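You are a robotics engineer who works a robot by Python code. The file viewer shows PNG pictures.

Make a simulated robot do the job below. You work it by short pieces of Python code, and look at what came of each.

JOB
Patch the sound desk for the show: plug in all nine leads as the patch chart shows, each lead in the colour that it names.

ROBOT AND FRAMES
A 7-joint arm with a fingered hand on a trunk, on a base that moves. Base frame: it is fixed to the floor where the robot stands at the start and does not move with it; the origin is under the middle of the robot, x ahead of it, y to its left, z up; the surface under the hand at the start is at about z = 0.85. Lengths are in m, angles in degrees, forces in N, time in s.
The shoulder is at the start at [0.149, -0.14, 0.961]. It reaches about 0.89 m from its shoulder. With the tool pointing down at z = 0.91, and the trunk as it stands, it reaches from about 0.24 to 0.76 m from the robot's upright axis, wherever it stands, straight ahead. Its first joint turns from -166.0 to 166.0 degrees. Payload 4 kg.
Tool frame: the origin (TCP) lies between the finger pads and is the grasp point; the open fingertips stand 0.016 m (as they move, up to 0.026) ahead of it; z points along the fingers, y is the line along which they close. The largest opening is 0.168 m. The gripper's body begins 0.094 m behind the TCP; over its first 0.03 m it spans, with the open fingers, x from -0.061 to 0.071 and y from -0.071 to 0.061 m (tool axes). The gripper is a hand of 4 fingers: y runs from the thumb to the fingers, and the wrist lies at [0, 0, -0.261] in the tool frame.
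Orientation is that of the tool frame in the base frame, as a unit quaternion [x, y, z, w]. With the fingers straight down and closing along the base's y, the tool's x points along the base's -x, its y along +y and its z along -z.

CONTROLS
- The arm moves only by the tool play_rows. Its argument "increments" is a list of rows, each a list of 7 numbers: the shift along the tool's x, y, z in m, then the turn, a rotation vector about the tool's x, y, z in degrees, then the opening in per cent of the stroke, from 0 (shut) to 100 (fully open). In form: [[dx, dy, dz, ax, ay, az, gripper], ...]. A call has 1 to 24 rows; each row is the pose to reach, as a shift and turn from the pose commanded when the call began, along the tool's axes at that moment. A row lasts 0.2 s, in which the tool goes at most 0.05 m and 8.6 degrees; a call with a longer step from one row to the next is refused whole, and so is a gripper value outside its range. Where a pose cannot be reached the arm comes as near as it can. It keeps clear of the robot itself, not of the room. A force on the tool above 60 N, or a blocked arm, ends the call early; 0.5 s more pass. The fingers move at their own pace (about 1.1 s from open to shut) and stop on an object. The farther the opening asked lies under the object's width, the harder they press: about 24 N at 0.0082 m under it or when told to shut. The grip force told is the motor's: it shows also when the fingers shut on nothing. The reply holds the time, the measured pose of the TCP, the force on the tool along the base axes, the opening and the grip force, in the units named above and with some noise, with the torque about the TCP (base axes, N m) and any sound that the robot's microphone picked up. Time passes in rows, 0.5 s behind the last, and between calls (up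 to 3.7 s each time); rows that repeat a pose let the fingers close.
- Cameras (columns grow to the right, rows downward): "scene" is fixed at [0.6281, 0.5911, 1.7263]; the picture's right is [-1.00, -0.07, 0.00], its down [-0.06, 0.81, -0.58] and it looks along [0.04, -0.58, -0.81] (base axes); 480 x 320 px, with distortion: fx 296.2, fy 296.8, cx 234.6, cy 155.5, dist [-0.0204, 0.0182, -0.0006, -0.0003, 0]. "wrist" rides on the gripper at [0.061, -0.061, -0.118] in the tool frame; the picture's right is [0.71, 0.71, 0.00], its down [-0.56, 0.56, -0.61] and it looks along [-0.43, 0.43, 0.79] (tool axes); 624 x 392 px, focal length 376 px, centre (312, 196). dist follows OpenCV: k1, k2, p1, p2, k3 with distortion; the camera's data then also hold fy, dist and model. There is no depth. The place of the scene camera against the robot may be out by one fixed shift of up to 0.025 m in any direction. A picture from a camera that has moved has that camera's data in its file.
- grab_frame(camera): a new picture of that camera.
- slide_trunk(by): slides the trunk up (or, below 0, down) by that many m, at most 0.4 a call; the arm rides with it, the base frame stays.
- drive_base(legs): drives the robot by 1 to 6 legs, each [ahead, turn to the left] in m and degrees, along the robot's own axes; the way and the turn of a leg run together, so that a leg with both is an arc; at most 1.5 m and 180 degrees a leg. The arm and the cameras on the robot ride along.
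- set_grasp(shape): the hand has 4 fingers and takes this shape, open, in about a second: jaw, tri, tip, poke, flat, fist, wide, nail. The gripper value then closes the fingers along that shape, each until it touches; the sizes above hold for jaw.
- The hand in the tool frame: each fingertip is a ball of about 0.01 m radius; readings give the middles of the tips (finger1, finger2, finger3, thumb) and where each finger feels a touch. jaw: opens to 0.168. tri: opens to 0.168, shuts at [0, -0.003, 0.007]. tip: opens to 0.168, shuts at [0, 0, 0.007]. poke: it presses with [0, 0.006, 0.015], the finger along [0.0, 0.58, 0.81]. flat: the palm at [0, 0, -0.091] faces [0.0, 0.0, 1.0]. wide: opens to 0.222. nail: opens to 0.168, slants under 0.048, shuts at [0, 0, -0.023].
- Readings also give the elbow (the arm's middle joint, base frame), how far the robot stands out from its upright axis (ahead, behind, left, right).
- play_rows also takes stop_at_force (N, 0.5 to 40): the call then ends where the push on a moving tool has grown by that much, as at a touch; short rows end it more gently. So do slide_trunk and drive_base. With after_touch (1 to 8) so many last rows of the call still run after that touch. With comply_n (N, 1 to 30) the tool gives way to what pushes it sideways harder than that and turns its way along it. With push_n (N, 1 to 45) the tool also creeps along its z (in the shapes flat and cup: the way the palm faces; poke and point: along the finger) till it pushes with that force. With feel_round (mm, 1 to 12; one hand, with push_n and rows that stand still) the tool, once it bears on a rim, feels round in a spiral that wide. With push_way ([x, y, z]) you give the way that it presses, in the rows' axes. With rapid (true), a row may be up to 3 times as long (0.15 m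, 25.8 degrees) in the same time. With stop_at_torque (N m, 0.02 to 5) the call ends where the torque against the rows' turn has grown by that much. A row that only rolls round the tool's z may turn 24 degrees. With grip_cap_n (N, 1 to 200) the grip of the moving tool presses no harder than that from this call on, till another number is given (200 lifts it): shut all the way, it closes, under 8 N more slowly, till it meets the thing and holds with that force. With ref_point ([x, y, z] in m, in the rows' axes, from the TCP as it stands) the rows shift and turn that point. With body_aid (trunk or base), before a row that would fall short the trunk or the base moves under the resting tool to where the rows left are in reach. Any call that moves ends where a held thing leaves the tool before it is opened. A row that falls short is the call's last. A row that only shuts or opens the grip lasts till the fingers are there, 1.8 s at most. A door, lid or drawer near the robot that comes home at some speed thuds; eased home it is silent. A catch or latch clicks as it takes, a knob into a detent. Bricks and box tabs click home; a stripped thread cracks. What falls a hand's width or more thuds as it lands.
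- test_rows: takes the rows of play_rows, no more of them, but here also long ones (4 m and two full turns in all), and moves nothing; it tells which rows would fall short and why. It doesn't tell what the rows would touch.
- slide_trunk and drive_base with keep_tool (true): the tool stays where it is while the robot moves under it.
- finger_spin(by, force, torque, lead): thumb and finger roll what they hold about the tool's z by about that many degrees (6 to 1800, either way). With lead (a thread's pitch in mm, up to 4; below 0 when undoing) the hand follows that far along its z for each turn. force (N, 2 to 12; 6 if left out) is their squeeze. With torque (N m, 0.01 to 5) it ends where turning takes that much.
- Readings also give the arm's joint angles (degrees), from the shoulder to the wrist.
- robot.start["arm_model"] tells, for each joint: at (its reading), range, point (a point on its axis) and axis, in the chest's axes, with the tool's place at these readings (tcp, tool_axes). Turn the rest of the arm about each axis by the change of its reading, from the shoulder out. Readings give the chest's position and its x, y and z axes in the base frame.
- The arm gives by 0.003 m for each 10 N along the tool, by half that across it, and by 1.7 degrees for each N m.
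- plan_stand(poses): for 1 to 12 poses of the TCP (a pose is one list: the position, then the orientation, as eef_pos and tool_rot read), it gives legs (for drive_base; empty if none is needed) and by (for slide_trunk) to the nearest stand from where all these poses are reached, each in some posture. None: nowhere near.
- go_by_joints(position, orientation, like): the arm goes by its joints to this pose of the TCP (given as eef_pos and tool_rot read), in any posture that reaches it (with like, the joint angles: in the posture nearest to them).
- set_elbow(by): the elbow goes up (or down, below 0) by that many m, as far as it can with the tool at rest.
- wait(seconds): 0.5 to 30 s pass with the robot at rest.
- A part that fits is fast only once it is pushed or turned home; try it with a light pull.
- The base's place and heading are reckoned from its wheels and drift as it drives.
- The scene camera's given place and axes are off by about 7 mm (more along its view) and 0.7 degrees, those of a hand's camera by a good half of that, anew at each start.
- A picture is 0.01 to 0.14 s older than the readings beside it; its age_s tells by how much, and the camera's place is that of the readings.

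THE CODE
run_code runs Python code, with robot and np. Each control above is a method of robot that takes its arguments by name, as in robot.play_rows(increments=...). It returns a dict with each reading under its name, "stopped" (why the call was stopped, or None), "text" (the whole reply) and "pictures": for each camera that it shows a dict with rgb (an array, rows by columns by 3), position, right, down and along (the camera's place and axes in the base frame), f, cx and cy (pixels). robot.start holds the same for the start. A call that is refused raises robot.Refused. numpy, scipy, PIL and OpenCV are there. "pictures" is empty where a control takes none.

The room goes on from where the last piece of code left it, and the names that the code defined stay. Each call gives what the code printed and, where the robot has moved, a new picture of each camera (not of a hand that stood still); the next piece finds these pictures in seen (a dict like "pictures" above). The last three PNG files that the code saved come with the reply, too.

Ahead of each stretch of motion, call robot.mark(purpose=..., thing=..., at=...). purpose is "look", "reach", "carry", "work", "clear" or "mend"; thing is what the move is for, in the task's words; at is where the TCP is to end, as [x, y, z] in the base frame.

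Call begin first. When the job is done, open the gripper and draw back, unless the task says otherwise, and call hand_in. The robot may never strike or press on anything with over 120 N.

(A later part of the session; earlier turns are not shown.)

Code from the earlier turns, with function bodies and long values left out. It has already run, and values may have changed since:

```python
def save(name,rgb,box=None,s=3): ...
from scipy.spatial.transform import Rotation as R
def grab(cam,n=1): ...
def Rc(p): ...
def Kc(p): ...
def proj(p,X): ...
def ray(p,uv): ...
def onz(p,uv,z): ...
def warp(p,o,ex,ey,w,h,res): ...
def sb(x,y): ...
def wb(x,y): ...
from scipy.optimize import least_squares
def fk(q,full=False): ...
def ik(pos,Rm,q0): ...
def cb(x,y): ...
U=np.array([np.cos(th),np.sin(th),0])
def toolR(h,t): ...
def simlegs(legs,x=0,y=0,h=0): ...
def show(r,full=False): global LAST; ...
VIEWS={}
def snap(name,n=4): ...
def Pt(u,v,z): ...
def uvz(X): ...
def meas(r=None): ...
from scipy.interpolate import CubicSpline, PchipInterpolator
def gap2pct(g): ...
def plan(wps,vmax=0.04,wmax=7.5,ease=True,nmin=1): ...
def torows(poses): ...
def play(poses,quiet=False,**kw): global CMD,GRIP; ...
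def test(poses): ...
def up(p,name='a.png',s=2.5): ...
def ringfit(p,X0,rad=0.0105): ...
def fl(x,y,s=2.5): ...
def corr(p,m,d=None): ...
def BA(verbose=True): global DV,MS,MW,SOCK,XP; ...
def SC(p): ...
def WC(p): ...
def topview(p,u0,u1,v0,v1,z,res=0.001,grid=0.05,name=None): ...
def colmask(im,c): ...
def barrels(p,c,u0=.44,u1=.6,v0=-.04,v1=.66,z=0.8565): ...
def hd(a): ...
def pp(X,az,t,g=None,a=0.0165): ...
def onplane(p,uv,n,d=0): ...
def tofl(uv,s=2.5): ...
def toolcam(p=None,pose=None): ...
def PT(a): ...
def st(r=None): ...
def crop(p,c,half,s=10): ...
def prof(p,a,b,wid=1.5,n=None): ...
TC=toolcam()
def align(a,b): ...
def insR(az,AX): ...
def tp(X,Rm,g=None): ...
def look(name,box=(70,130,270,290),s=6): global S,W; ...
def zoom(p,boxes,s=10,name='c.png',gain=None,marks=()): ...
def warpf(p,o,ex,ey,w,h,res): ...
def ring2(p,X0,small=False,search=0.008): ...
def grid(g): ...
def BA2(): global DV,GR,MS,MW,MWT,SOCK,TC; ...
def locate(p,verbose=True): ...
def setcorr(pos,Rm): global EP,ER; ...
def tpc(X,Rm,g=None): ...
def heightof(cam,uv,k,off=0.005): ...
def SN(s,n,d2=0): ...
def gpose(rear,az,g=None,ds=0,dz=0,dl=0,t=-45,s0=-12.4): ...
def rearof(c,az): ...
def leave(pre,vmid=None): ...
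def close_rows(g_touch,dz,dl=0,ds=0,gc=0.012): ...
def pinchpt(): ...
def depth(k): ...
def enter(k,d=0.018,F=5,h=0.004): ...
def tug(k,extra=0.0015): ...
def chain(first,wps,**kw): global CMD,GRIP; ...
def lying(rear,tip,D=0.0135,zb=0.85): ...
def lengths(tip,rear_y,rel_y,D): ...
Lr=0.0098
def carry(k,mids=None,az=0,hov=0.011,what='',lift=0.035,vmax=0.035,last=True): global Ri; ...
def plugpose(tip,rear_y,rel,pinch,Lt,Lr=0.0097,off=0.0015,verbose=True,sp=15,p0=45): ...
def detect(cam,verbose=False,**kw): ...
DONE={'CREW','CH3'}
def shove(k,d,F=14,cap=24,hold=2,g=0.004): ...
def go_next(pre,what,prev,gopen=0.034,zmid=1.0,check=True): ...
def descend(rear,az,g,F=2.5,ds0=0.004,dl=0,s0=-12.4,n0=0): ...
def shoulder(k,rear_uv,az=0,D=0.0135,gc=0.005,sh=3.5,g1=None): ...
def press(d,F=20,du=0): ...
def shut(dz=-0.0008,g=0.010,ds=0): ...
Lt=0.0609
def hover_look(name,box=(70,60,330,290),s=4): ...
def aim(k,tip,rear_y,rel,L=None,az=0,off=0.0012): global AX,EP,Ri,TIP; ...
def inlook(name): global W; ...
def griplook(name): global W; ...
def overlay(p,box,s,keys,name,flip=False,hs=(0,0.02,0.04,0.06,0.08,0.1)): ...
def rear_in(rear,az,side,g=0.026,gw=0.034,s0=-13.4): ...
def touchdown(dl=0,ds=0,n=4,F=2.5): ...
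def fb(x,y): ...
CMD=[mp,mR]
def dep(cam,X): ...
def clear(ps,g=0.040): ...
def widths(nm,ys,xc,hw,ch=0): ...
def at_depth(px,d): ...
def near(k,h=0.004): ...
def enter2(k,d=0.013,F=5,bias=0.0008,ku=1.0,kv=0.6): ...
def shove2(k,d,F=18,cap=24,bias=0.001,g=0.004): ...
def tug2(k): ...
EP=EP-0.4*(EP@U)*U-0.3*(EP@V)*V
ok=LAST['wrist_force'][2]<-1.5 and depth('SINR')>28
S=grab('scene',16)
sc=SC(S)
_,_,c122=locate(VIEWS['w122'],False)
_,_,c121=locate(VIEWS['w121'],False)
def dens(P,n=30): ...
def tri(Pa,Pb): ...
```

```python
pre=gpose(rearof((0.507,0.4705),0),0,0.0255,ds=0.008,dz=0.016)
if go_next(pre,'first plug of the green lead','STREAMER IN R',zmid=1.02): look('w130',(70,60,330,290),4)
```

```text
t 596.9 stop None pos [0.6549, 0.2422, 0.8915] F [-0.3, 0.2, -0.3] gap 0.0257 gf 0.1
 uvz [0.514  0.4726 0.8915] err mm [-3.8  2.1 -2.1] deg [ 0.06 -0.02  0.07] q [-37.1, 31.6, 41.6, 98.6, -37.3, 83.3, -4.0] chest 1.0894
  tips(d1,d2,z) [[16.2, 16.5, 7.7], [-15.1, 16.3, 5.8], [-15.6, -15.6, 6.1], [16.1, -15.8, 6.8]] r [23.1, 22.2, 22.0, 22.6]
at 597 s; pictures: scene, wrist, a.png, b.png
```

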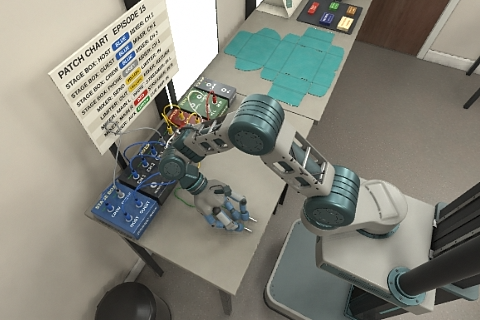

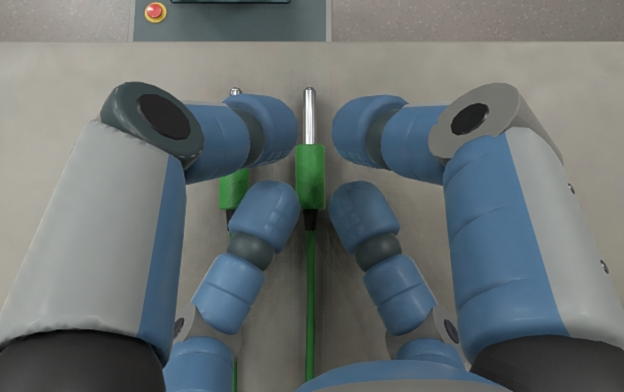

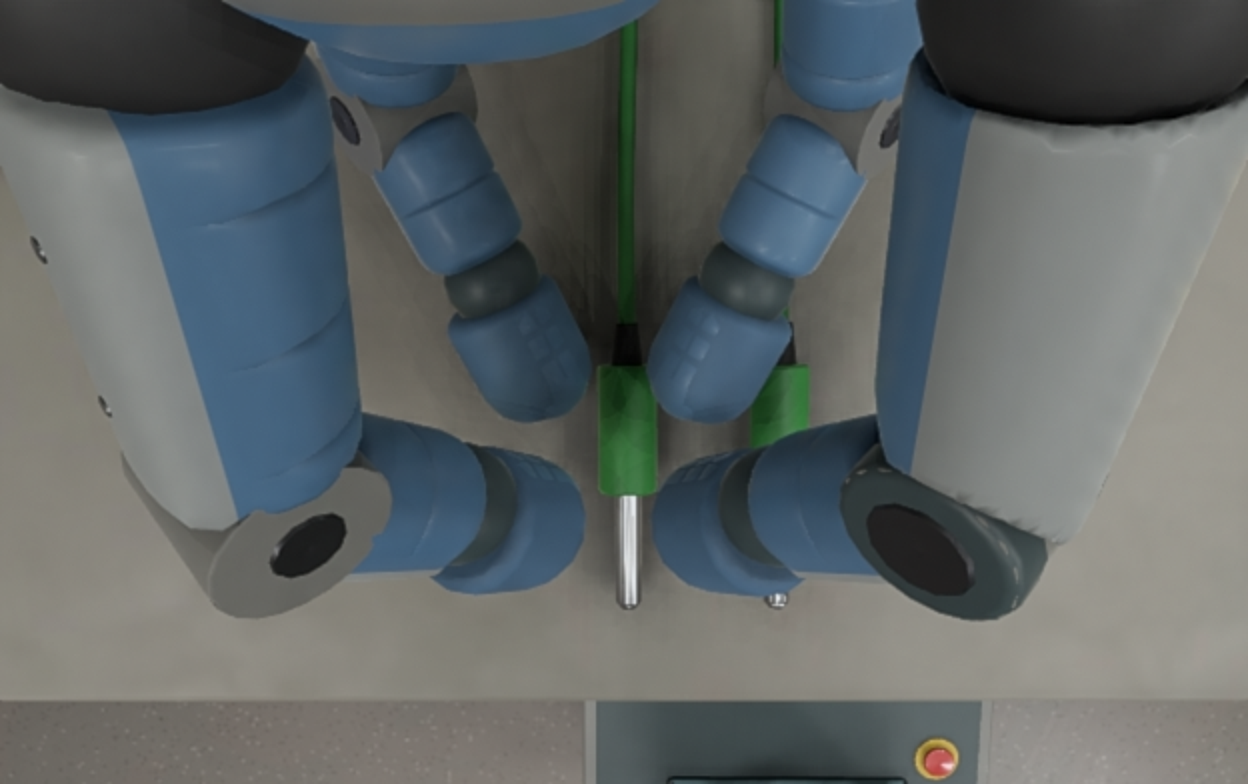

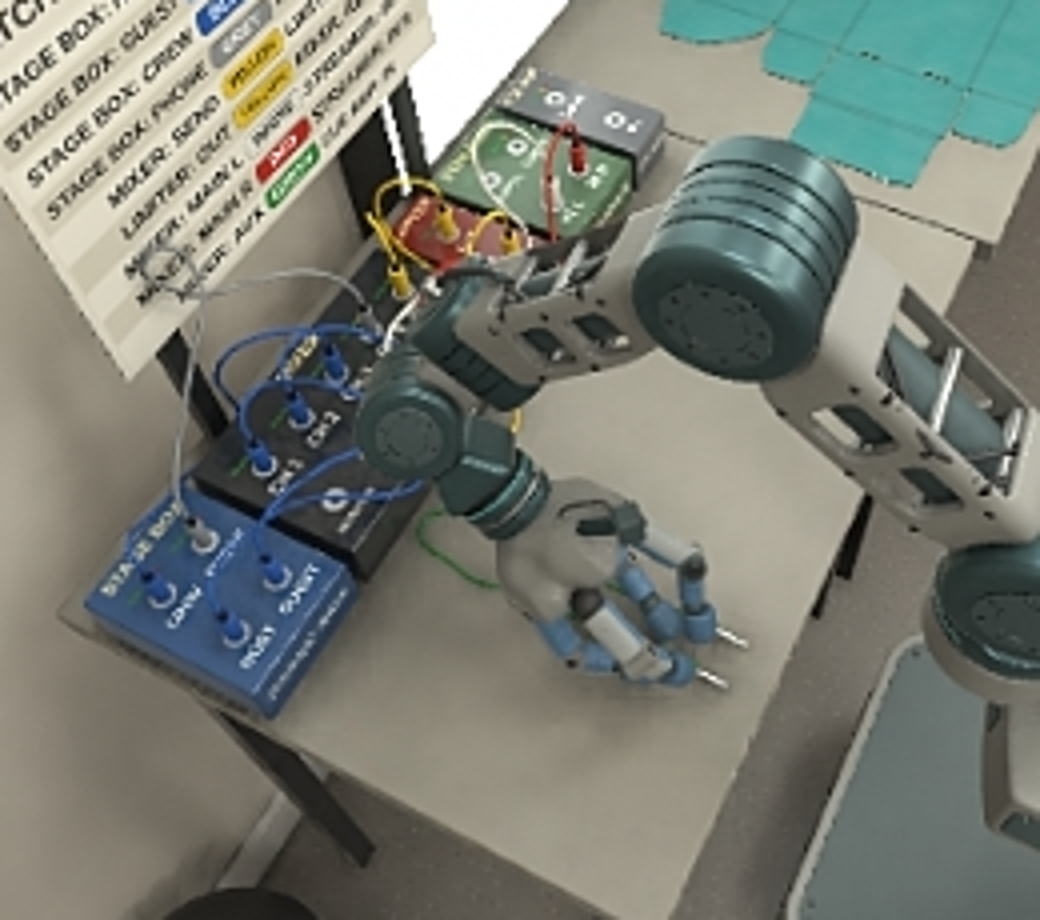

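```python
rear,az=lying((627,365),(628.5,610),0.0134)
e=uvz(meas()[0]-CMD[0]); rear=rear+0.4*e[:2]
descend(rear,az,0.0255,ds0=0.002,s0=-13.4); griplook('w131')
```

```text
rear [0.5259 0.4689] az 0.8 len 0.0617
t 598.9 stop stopped in row 7: the force on the tool changed by as much as was asked; the commanded pose now lies on the row's line, as far along as the tool got pos [0.6492, 0.2424, 0.8769] F [0.9, 0.4, 2.1] gap 0.0254 gf 0.1
stopped in row 7: the force on the tool changed by as much as was asked; the commanded pose now lies on the row's line, as far along as the tool got
 uvz [0.5087 0.4706 0.8769] err mm [0. 0. 0.] deg [0. 0. 0.] q [-35.8, 28.5, 41.8, 101.6, -30.0, 80.1, -10.6] chest 1.0894
  tips(d1,d2,z) [[16.2, 16.5, 7.7], [-15.3, 15.8, 7.1], [-15.4, -15.4, 6.9], [16.1, -15.8, 6.8]] r [23.1, 22.0, 21.8, 22.6]
  touch [None, [-19.4, 12.0, 15.4], [-19.4, -10.3, 16.0], None]
   stopped in row 7 the force on the tool changed by as much as was asked; the commanded pose now lies on the row's line, as far along as the tool got
at 599 s; pictures: scene, wrist, c.png
```

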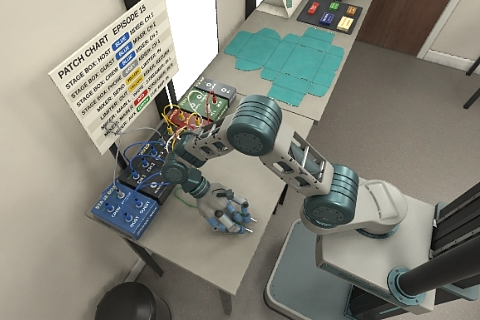

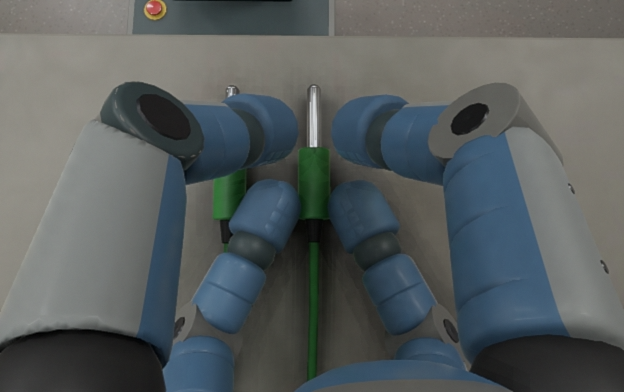

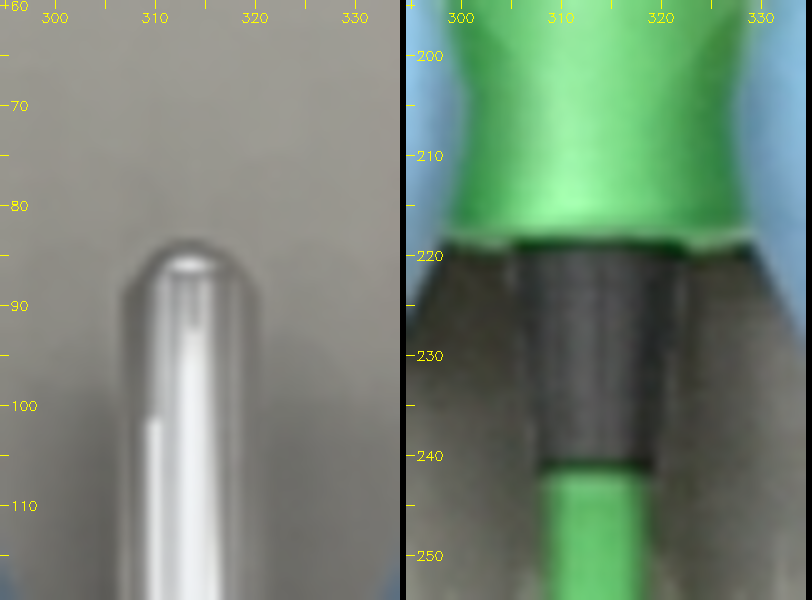

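```python
shut(dz=-0.002); griplook('w132')
```

```text
t 600.0 stop None pos [0.6489, 0.2427, 0.8759] F [-0.3, -0.6, 0.1] gap 0.0171 gf 12.0
 uvz [0.5083 0.4708 0.8759] err mm [-0.4  0.2  1. ] deg [0. 0. 0.] q [-35.7, 28.5, 42.0, 101.6, -29.9, 80.0, -10.7] chest 1.0894
  tips(d1,d2,z) [[7.2, 7.2, 1.3], [-12.6, 12.6, 6.4], [-12.5, -12.5, 6.2], [6.6, -7.2, 3.0]] r [10.2, 17.8, 17.7, 9.8]
  touch [None, [-14.2, 7.6, 7.8], [-13.7, -7.1, 7.4], None]
   mean force [0.05, 0.12, 0.89]
at 600 s; pictures: scene, wrist, c.png
```

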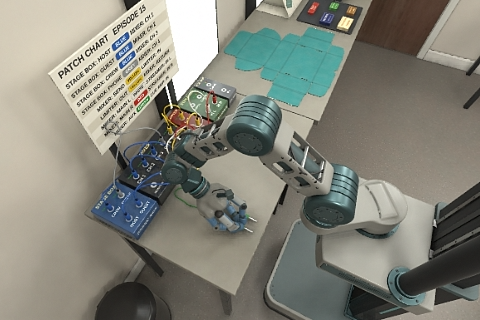

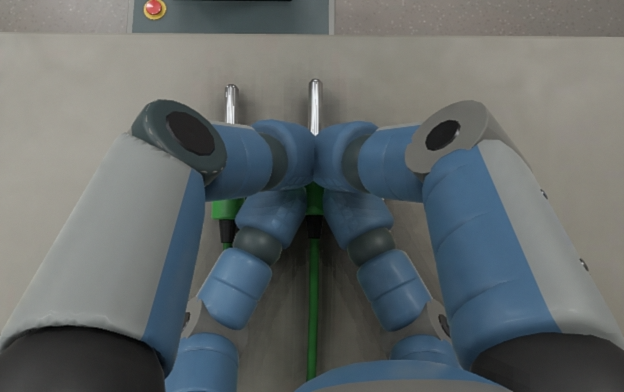

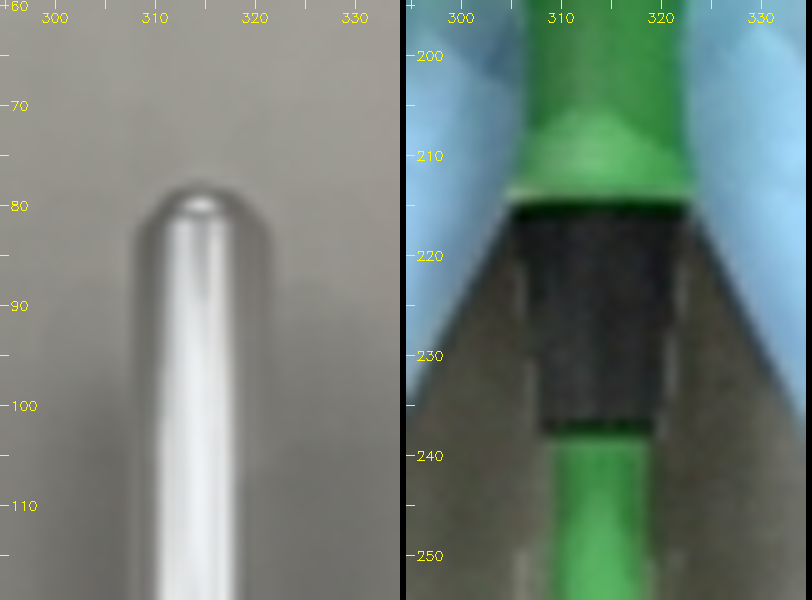

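```python
TIP,AX=plugpose((314.7,78),214.6,(313.7,237.5),pinchpt(),Lt,Lr,off=0.0012,sp=3)
carry('AUX',mids=[(0.555,0.415,0.965,-6),(0.70,0.415,0.972,35),(0.789,0.438,0.948,45)],what='first plug of the green lead',hov=0.008); hover_look('w133')
```

```text
rear [-20.4   0.1   3.6] pitch,yaw [45.3  0. ] sd [0.5 0.1 0.6 0.6 0.2] tip [22.8  0.2 46.4] pinch from rear 7.4 res [ 0.  -0.2 -0.  -1.3  1.5  0.7  0.1]
t 606.0 stop None pos [0.8905, 0.1113, 0.9662] F [0.2, -0.2, -0.7] gap 0.0173 gf 11.9
 uvz [0.7817 0.4409 0.9662] err mm [1.8 1.5 3.7] deg [0.01 0.17 0.06] q [-31.4, 15.2, 9.3, 130.3, 11.4, -3.6, -32.8] chest 1.0895
  tips(d1,d2,z) [[7.2, 7.2, 1.3], [-12.6, 12.6, 6.4], [-12.0, -11.4, 6.0], [6.6, -7.2, 3.0]] r [10.2, 17.8, 16.5, 9.8]
  touch [None, [-13.9, 5.7, 7.3], [-13.6, -5.0, 7.9], None]
at 607 s; pictures: scene, wrist, a.png, b.png, c.png
```

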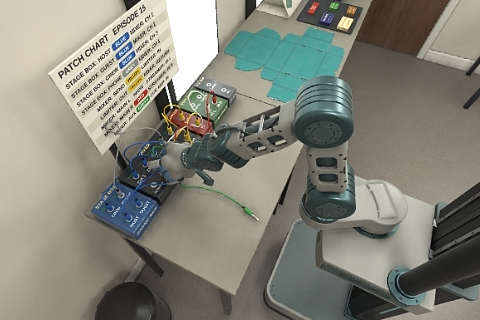

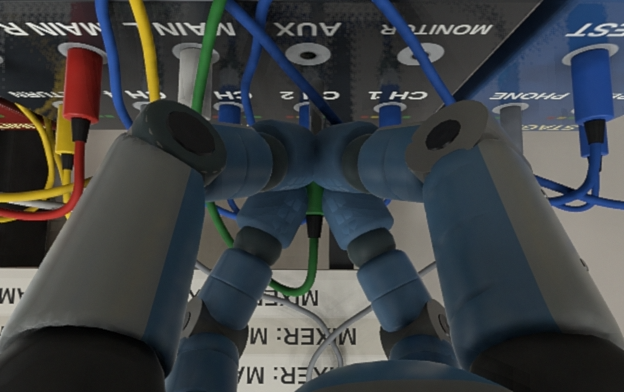

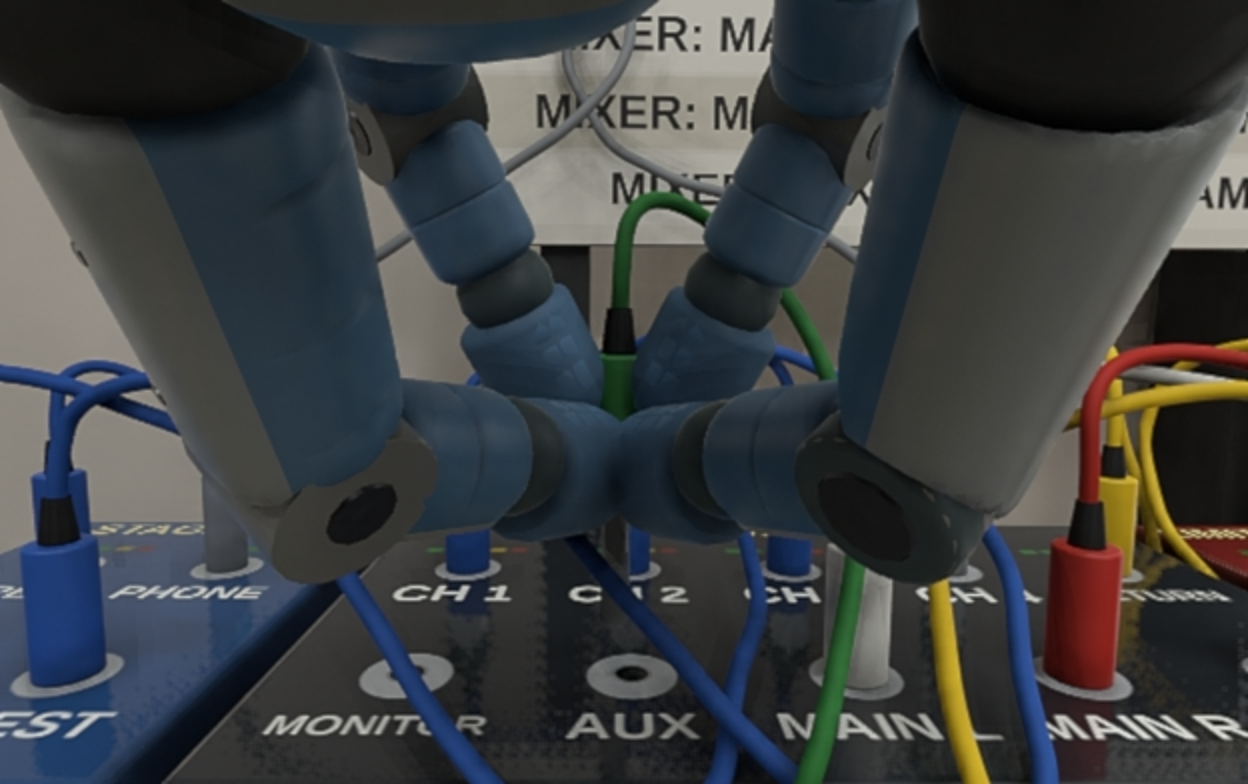

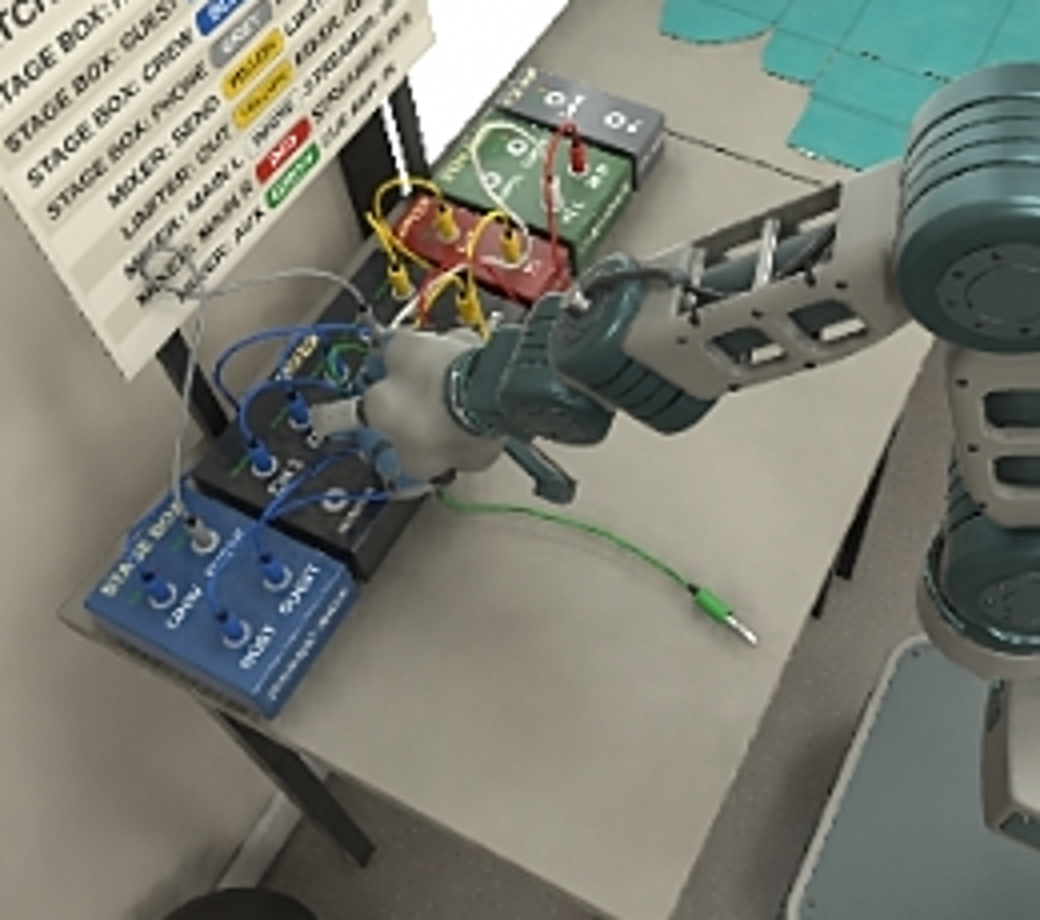

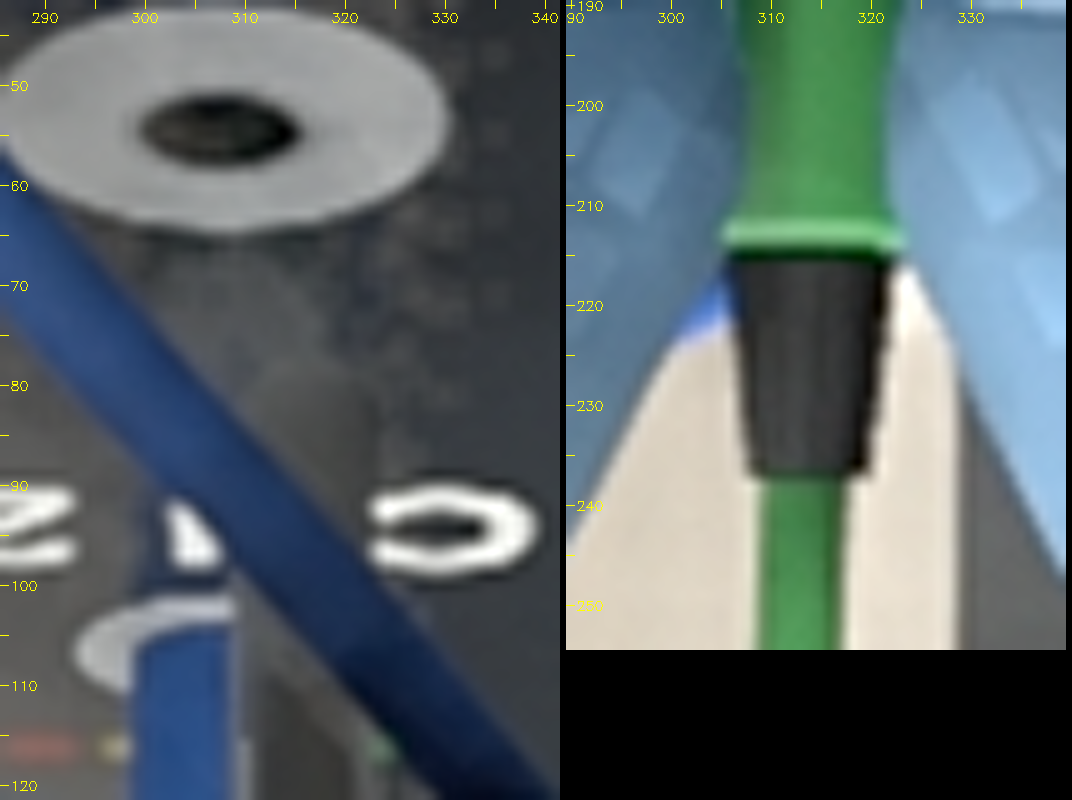

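```python
aim('AUX',(316.3,78),214.3,(313.7,236.8),off=0.0018); print(uvz(EP)*1e3)
EP=EP-0.4*(EP@U)*U; EP[2]*=0.5
near('AUX',0.003); W=snap('w134'); a=proj(TC,TIP)[0]; zoom(W,[(int(a[0])-28,int(a[1])-25,int(a[0])+28,int(a[1])+45),(290,190,340,255)])
pos,Rm,cam=locate(W); print('tip-socket',(uvz(pos+Rm@TIP-SOCK['AUX'])*1e3).round(1),proj(cam,SOCK['AUX']))
```

```text
rear [-20.7   0.2   4.2] pitch,yaw [45.4  0.6] sd [0.5 0.1 0.6 0.7 0.2] tip [22.7  0.9 47. ] pinch from rear 7.3 res [ 0.  -0.2 -0.  -1.7  1.9  0.9  0. ]
 seen ['AUX'] d [ 0.64  0.29  0.97 -0.01 -0.05  0.02] res 0.0 true-CMD mm [0.3 3.1 3.1] deg [0.04 0.04 0.34]
tip-socket [ 0.7  3.9 10.9] axis [-0.0031  0.0105 -0.9999]
[0.3 1.7 3.1]
t 609.6 stop None pos [0.8884, 0.1114, 0.9579] F [0.2, 0.5, -0.8] gap 0.0173 gf 11.7
 uvz [0.7797 0.4402 0.9579] err mm [0.6 2.7 1.7] deg [0.24 0.07 0.53] q [-31.5, 15.2, 10.3, 131.2, 11.8, -5.5, -32.6] chest 1.0895
  tips(d1,d2,z) [[7.2, 7.2, 1.3], [-12.6, 12.6, 6.4], [-12.0, -11.4, 6.0], [6.6, -7.2, 3.0]] r [10.2, 17.8, 16.5, 9.8]
  touch [None, [-13.2, 6.0, 8.4], [-14.1, -5.9, 8.9], None]
 seen [] d [0. 0. 0. 0. 0. 0.] res None true-CMD mm [-1.3  2.   0.3] deg [ 0.29 -0.02  0.53]
tip-socket [-1.6  0.5  1.8] [[315.08142616  75.60227484]]
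at 610 s; pictures: scene, wrist, c.png
```

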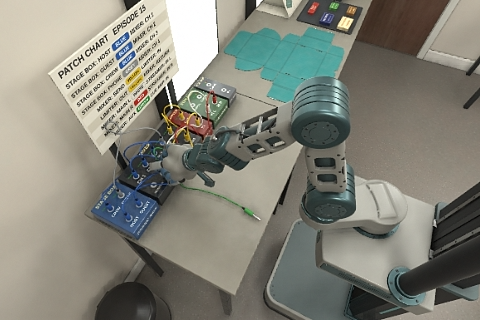

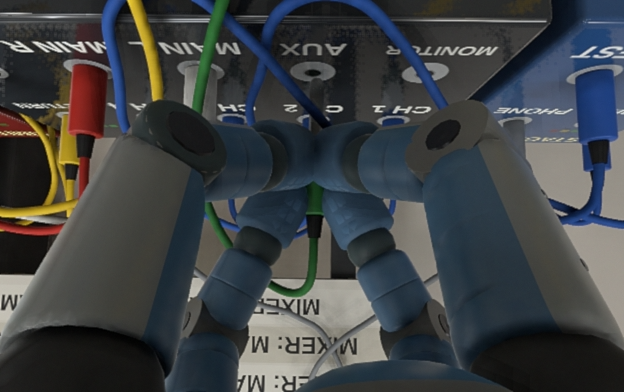

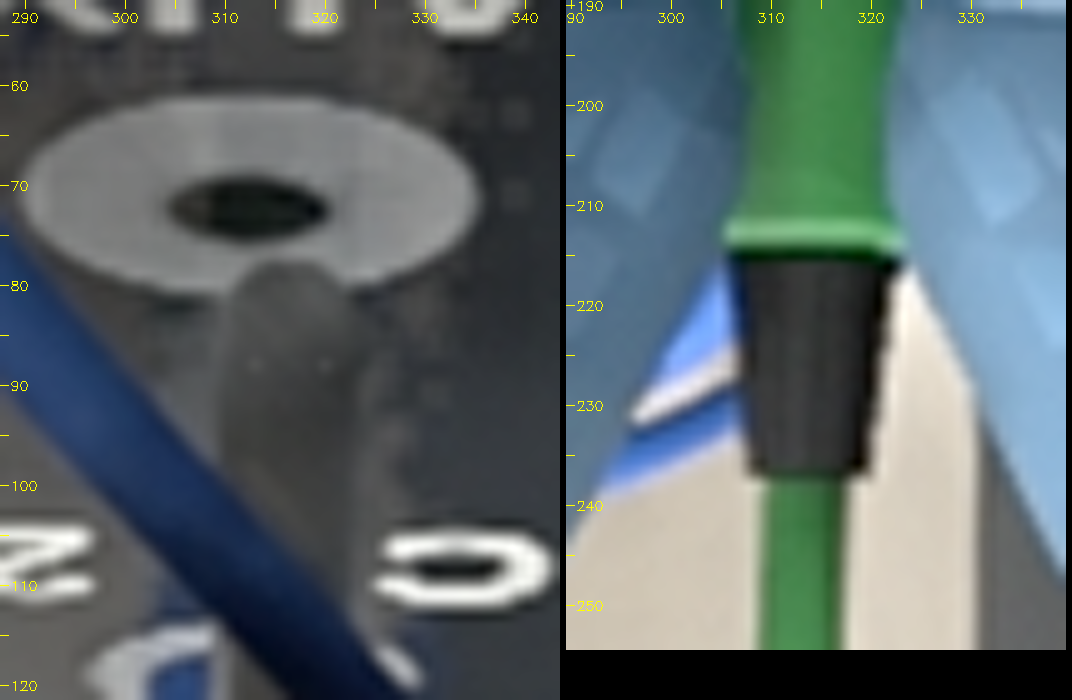

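```python
def locate_m(p,det):
    ks=list(det)
    def f(d):
        return np.r_[((proj(corr(p,MW,d),[SOCK[k] for k in ks])-np.array([det[k] for k in ks]))/0.2).ravel(),d/np.array([1,1,1,.13,.13,.13])]
    s=least_squares(f,np.zeros(6)); cam=corr(p,MW,s.x)
    Rm=R.from_matrix(Rc(cam).T@Rc(TC)).as_matrix(); print('d',s.x.round(2)); return cam['position']-Rm@TC['position'],Rm,cam
pos,Rm,cam=locate_m(W,{'AUX':(312.5,72.3)}); print('tip-socket',(uvz(pos+Rm@TIP-SOCK['AUX'])*1e3).round(1))
enter2('AUX',ku=1.0,kv=0.7,bias=0.0006); inlook('w135')
```

```text
d [ 0.84  0.74  1.09 -0.   -0.07  0.05]
tip-socket [-1.   1.7  3. ]
t 611.2 stop None pos [0.889, 0.1074, 0.9421] F [-0.4, -0.3, 3.6] gap 0.0174 gf 12.1
 uvz [0.7818 0.4367 0.9421] err mm [1.1 0.4 1.9] deg [ 0.31 -0.27  0.54] q [-31.1, 15.2, 13.3, 131.6, 11.7, -9.1, -32.1] chest 1.0896
  tips(d1,d2,z) [[7.2, 7.2, 1.3], [-12.6, 12.6, 6.4], [-12.0, -11.4, 6.0], [6.6, -7.2, 3.0]] r [10.2, 17.8, 16.5, 9.8]
  touch [None, [-13.2, 6.7, 8.3], [-14.4, -5.7, 7.9], None]
depth 12.6
at 611 s; pictures: scene, wrist, c.png
```

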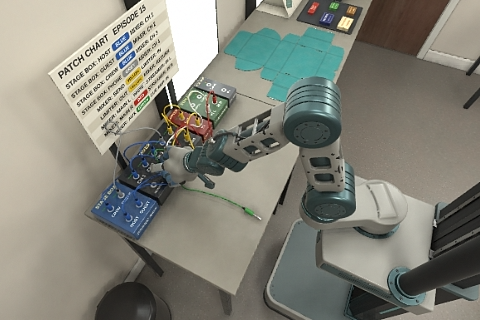

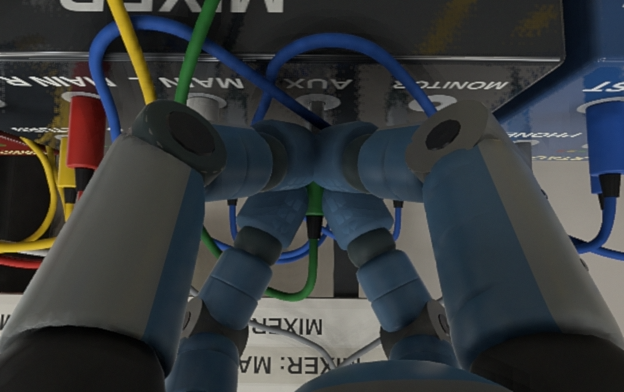

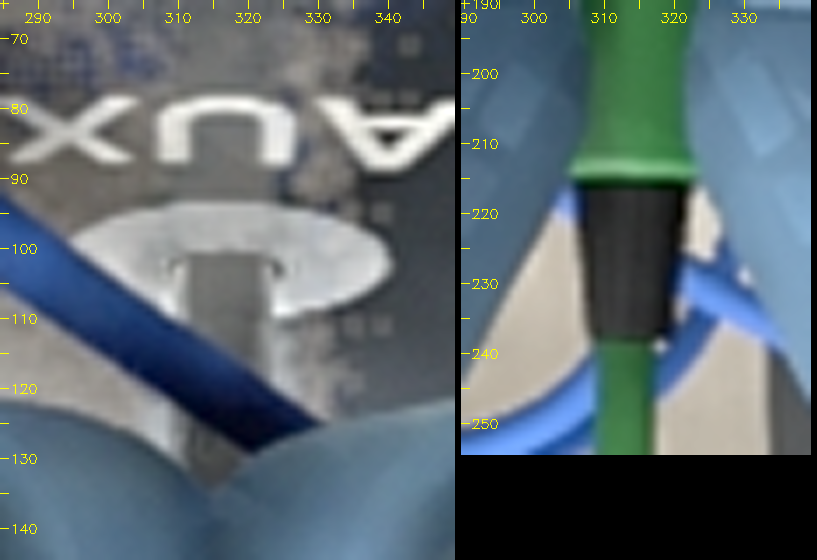

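```python
shove2('AUX',0.025,bias=0.0)
```

```text
t 615.5 stop None pos [0.8882, 0.1092, 0.9243] F [-2.4, 1.0, 15.7] gap 0.0169 gf 24.1
 uvz [0.7803 0.4381 0.9243] err mm [-0.3  1.8  9.1] deg [-0.25 -0.9   0.22] q [-31.7, 15.2, 17.2, 132.3, 12.8, -14.0, -30.4] chest 1.0912
  tips(d1,d2,z) [[5.9, 5.9, 2.1], [-10.4, 11.0, 5.3], [-10.0, -11.2, 4.8], [6.1, -6.2, 2.0]] r [8.4, 15.1, 15.0, 8.7]
  touch [None, [-12.6, 5.7, 8.9], [-12.9, -6.4, 10.2], None]
   heard snap
depth 30.1
at 616 s; pictures: scene, wrist
```

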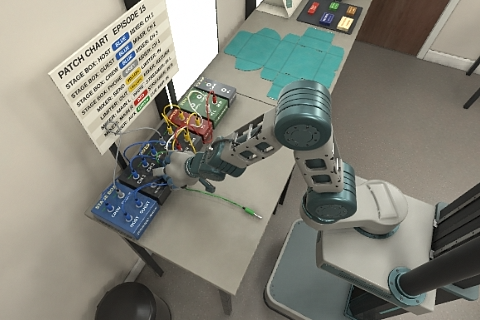

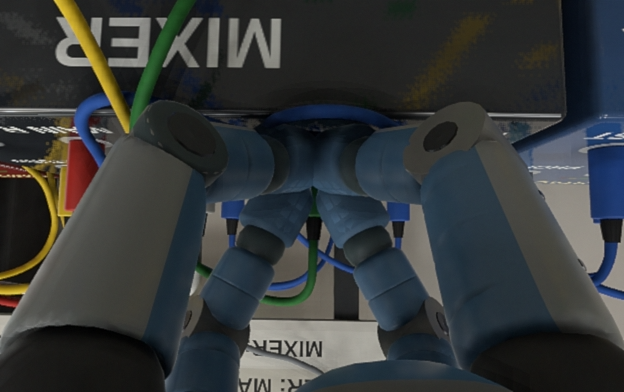

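```python
tug('AUX',0.004)
if LAST['wrist_force'][2]>-1.5 and LAST['stopped']: tug2('AUX')
ok=LAST['wrist_force'][2]<-1.5 and depth('AUX')>27.5
print(ok)
S=grab('scene',8); b=barrels(SC(S),'green',u1=.62); print(b)
topview(SC(S),0.43,0.78,0.3,0.58,.857,0.0005,0.05,name='a.png')
if ok: DONE.add('AUX')
```

```text
t 616.4 stop None pos [0.8886, 0.1095, 0.9248] F [-2.9, 1.7, -5.4] gap 0.0168 gf 23.9
 uvz [0.7806 0.4385 0.9248] err mm [-0.1  2.2 -2.7] deg [0.24 0.52 0.25] q [-31.3, 15.0, 16.3, 131.5, 12.3, -11.1, -31.0] chest 1.0889
  tips(d1,d2,z) [[5.9, 5.9, 2.1], [-10.4, 11.0, 5.3], [-10.0, -11.2, 4.8], [6.1, -6.2, 2.0]] r [8.4, 15.1, 15.0, 8.7]
  touch [None, [-12.1, 4.9, 10.1], [-12.5, -5.9, 9.6], None]
depth 30.1
True
[([0.4978, 0.4145], -7.5, [28.0, 13.0])]
at 616 s; pictures: scene, wrist, a.png
```

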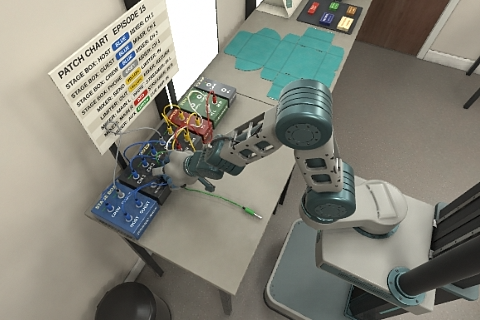

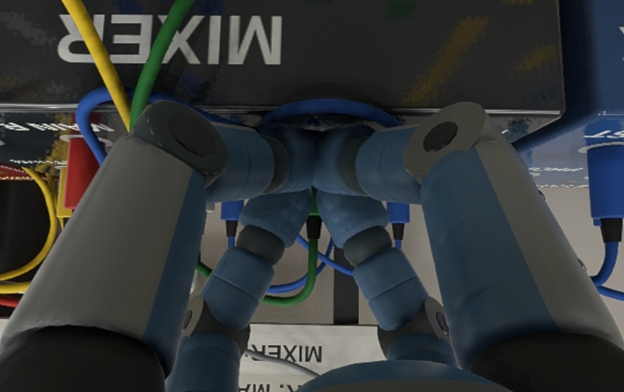

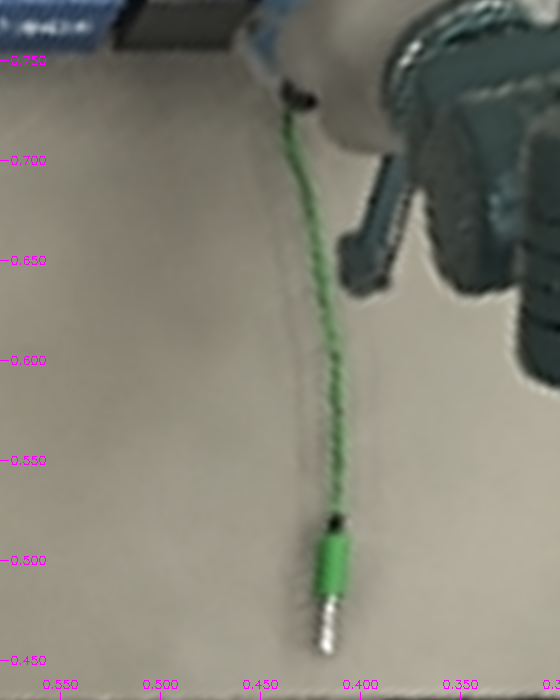

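```python
pre=gpose(rearof((0.499,0.4145),-4.5),-4.5,0.0255,ds=0.008,dz=0.017)
if go_next(pre,'second plug of the green lead','MIXER AUX'): look('w136',(70,60,330,290),4)
```

```text
t 622.1 stop None pos [0.6294, 0.1878, 0.894] F [-0.9, -0.5, 0.0] gap 0.025 gf 0.1
 uvz [0.5111 0.4126 0.894 ] err mm [ 1.3 -1.1 -0.6] deg [0.09 0.26 0.24] q [-24.8, 23.4, 35.3, 108.9, -24.9, 80.0, -16.2] chest 1.0891
  tips(d1,d2,z) [[15.4, 16.0, 6.6], [-15.6, 15.8, 6.8], [-16.1, -15.5, 7.2], [16.8, -15.7, 7.0]] r [22.2, 22.2, 22.3, 23.0]
at 622 s; pictures: scene, wrist, a.png, b.png
```

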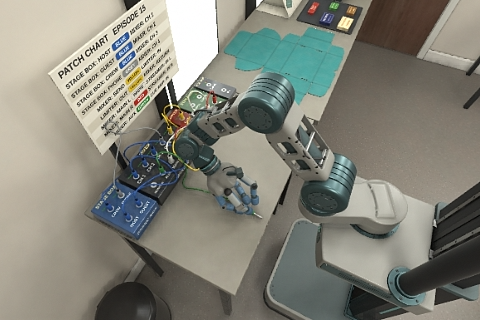

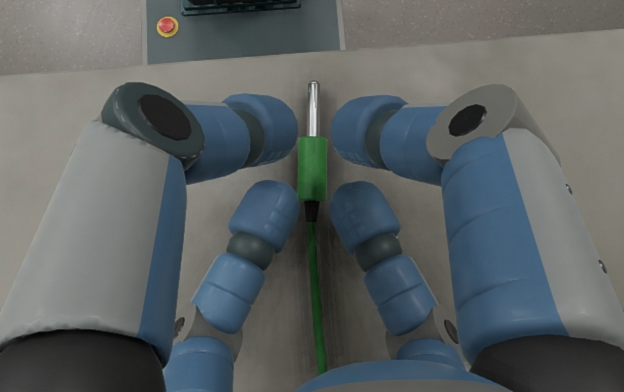

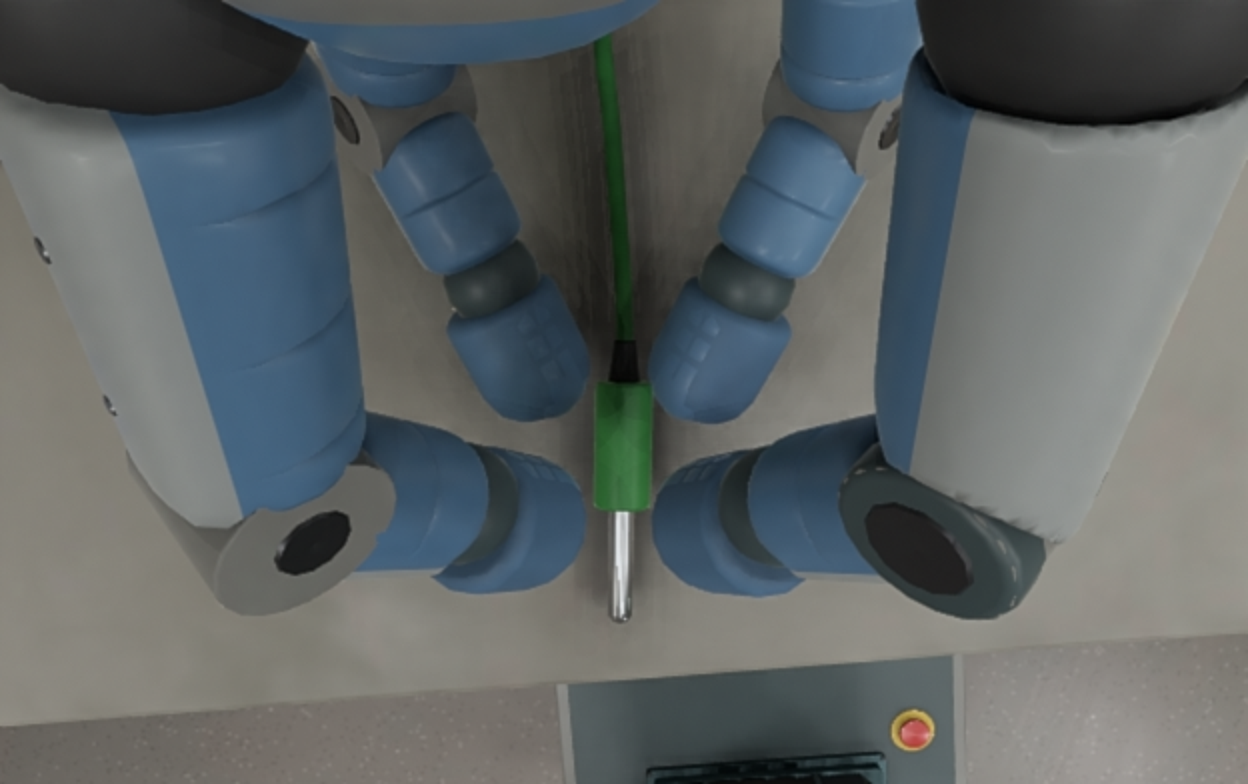

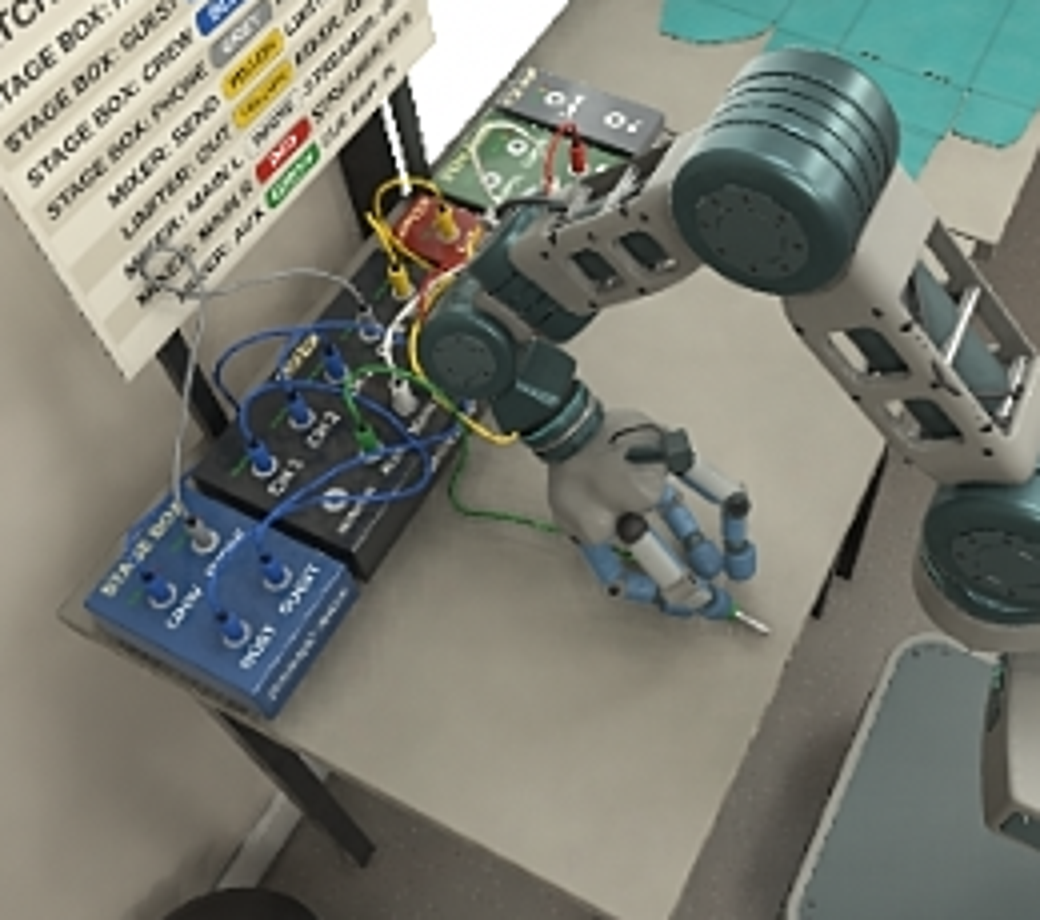

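```python
rear,az=lying((624.5,381.5),(620.5,623),0.0134)
e=uvz(meas()[0]-CMD[0]); rear=rear+0.4*e[:2]
descend(rear,az,0.0255,ds0=0.002,s0=-13.8); griplook('w137')
```

```text
rear [0.5138 0.4123] az -5.0 len 0.0616
t 623.9 stop stopped in row 7: the force on the tool changed by as much as was asked; the commanded pose now lies on the row's line, as far along as the tool got pos [0.6195, 0.1906, 0.8771] F [-0.1, -0.9, 0.0] gap 0.0253 gf 0.2
stopped in row 7: the force on the tool changed by as much as was asked; the commanded pose now lies on the row's line, as far along as the tool got
 uvz [0.5008 0.4114 0.8771] err mm [0. 0. 0.] deg [0. 0. 0.] q [-23.8, 21.6, 36.2, 111.7, -21.4, 76.0, -19.0] chest 1.089
  tips(d1,d2,z) [[15.4, 16.0, 6.6], [-15.3, 15.8, 5.9], [-16.1, -15.5, 7.2], [16.8, -15.7, 7.0]] r [22.2, 22.0, 22.3, 23.0]
   stopped in row 7 the force on the tool changed by as much as was asked; the commanded pose now lies on the row's line, as far along as the tool got
at 624 s; pictures: scene, wrist, c.png
```

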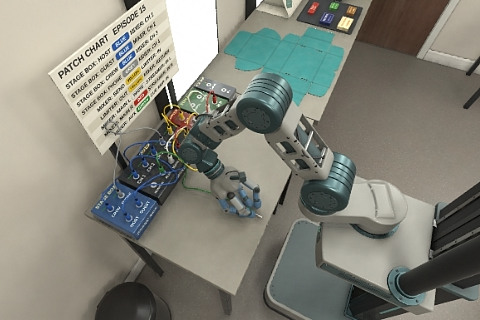

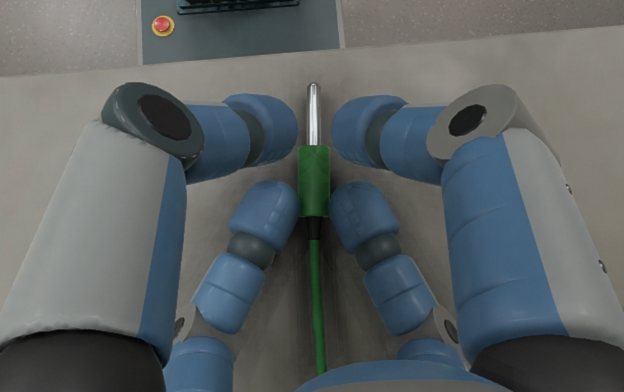

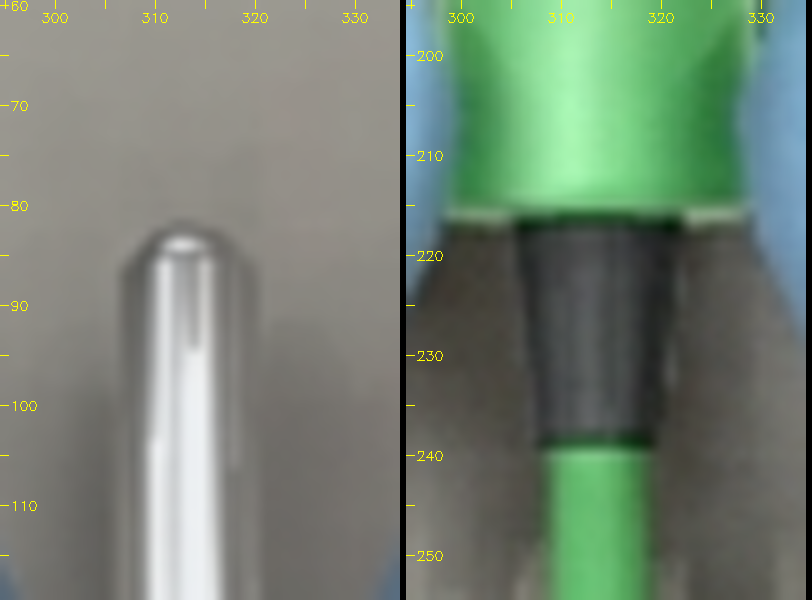

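```python
shut(ds=-0.0011,dz=-0.003); griplook('w138')
```

```text
t 630.0 stop None pos [0.62, 0.1912, 0.8746] F [-0.1, -0.1, 1.0] gap 0.0197 gf 12.1
 uvz [0.5011 0.4122 0.8746] err mm [1.3 0.7 0.5] deg [0. 0. 0.] q [-23.7, 21.3, 36.5, 112.0, -21.1, 75.4, -19.3] chest 1.0891
  tips(d1,d2,z) [[6.7, 6.6, 1.7], [-12.7, 12.7, 4.4], [-12.8, -12.4, 5.8], [8.3, -7.8, 2.5]] r [9.4, 18.0, 17.8, 11.4]
  touch [None, [-13.6, 7.0, 6.5], [-14.9, -6.2, 6.9], None]
   mean force [0.07, -0.06, 0.44]
at 630 s; pictures: scene, wrist, c.png
```

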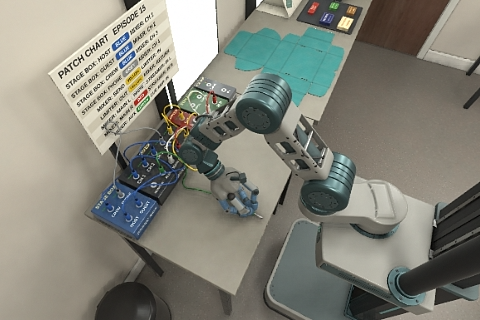

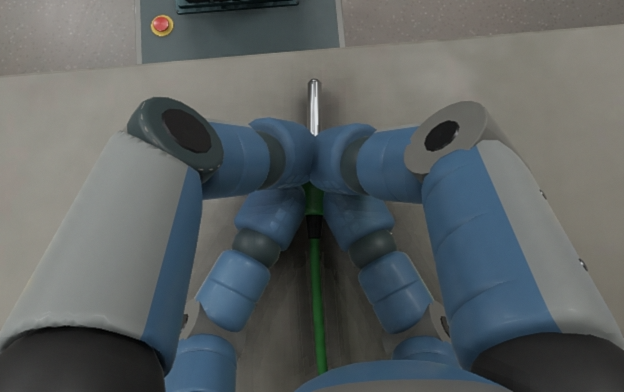

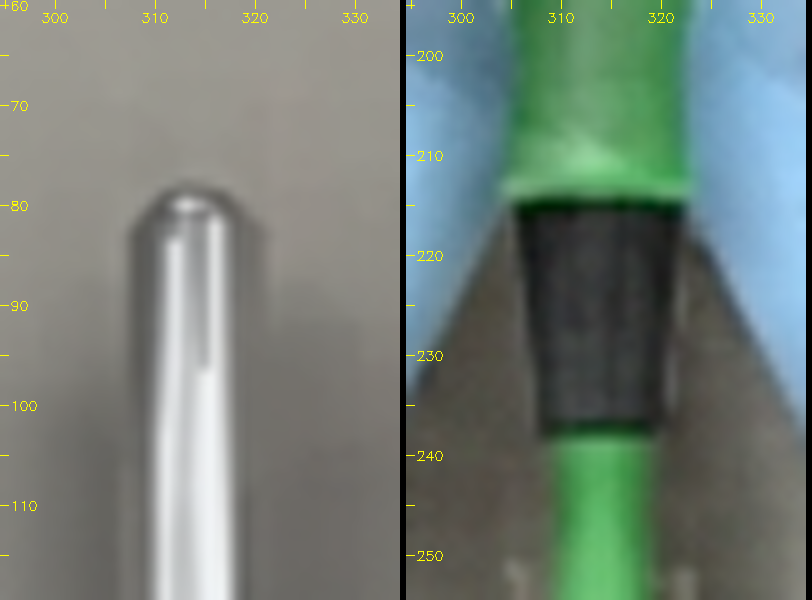

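```python
TIP,AX=plugpose((314.2,77.8),214.2,(313.7,237.4),pinchpt(),Lt,Lr,off=0.0012,sp=3)
carry('CIN',mids=[(0.45,0.385,1.09,-15),(0.535,0.19,1.055,15),(0.69,0.085,1.0,38),(0.783,0.036,0.945,45)],what='second plug of the green lead',hov=0.008,last=False); hover_look('w139',(110,50,290,230),5)
```

```text
rear [-20.    0.1   3.2] pitch,yaw [44.8 -0.2] sd [0.5 0.1 0.6 0.6 0.2] tip [22.9 -0.1 46.4] pinch from rear 6.5 res [ 0.  -0.1 -0.  -1.1  1.3  0.6 -0.1]
t 638.4 stop None pos [0.7231, -0.2568, 0.9944] F [-0.2, 0.4, 0.5] gap 0.0197 gf 12.2
 uvz [0.7665 0.0368 0.9944] err mm [-0.1  0.9  0.3] deg [ 0.03 -0.05 -0.21] q [6.2, 44.6, 15.8, 115.6, -34.2, 13.5, -76.5] chest 1.0907
  tips(d1,d2,z) [[6.7, 6.6, 1.7], [-12.7, 12.7, 4.4], [-12.2, -12.3, 5.1], [8.3, -7.8, 2.5]] r [9.4, 18.0, 17.3, 11.4]
  touch [None, [-15.2, 6.2, 6.7], [-14.2, -5.7, 6.7], None]
at 639 s; pictures: scene, wrist, a.png, b.png, c.png
```

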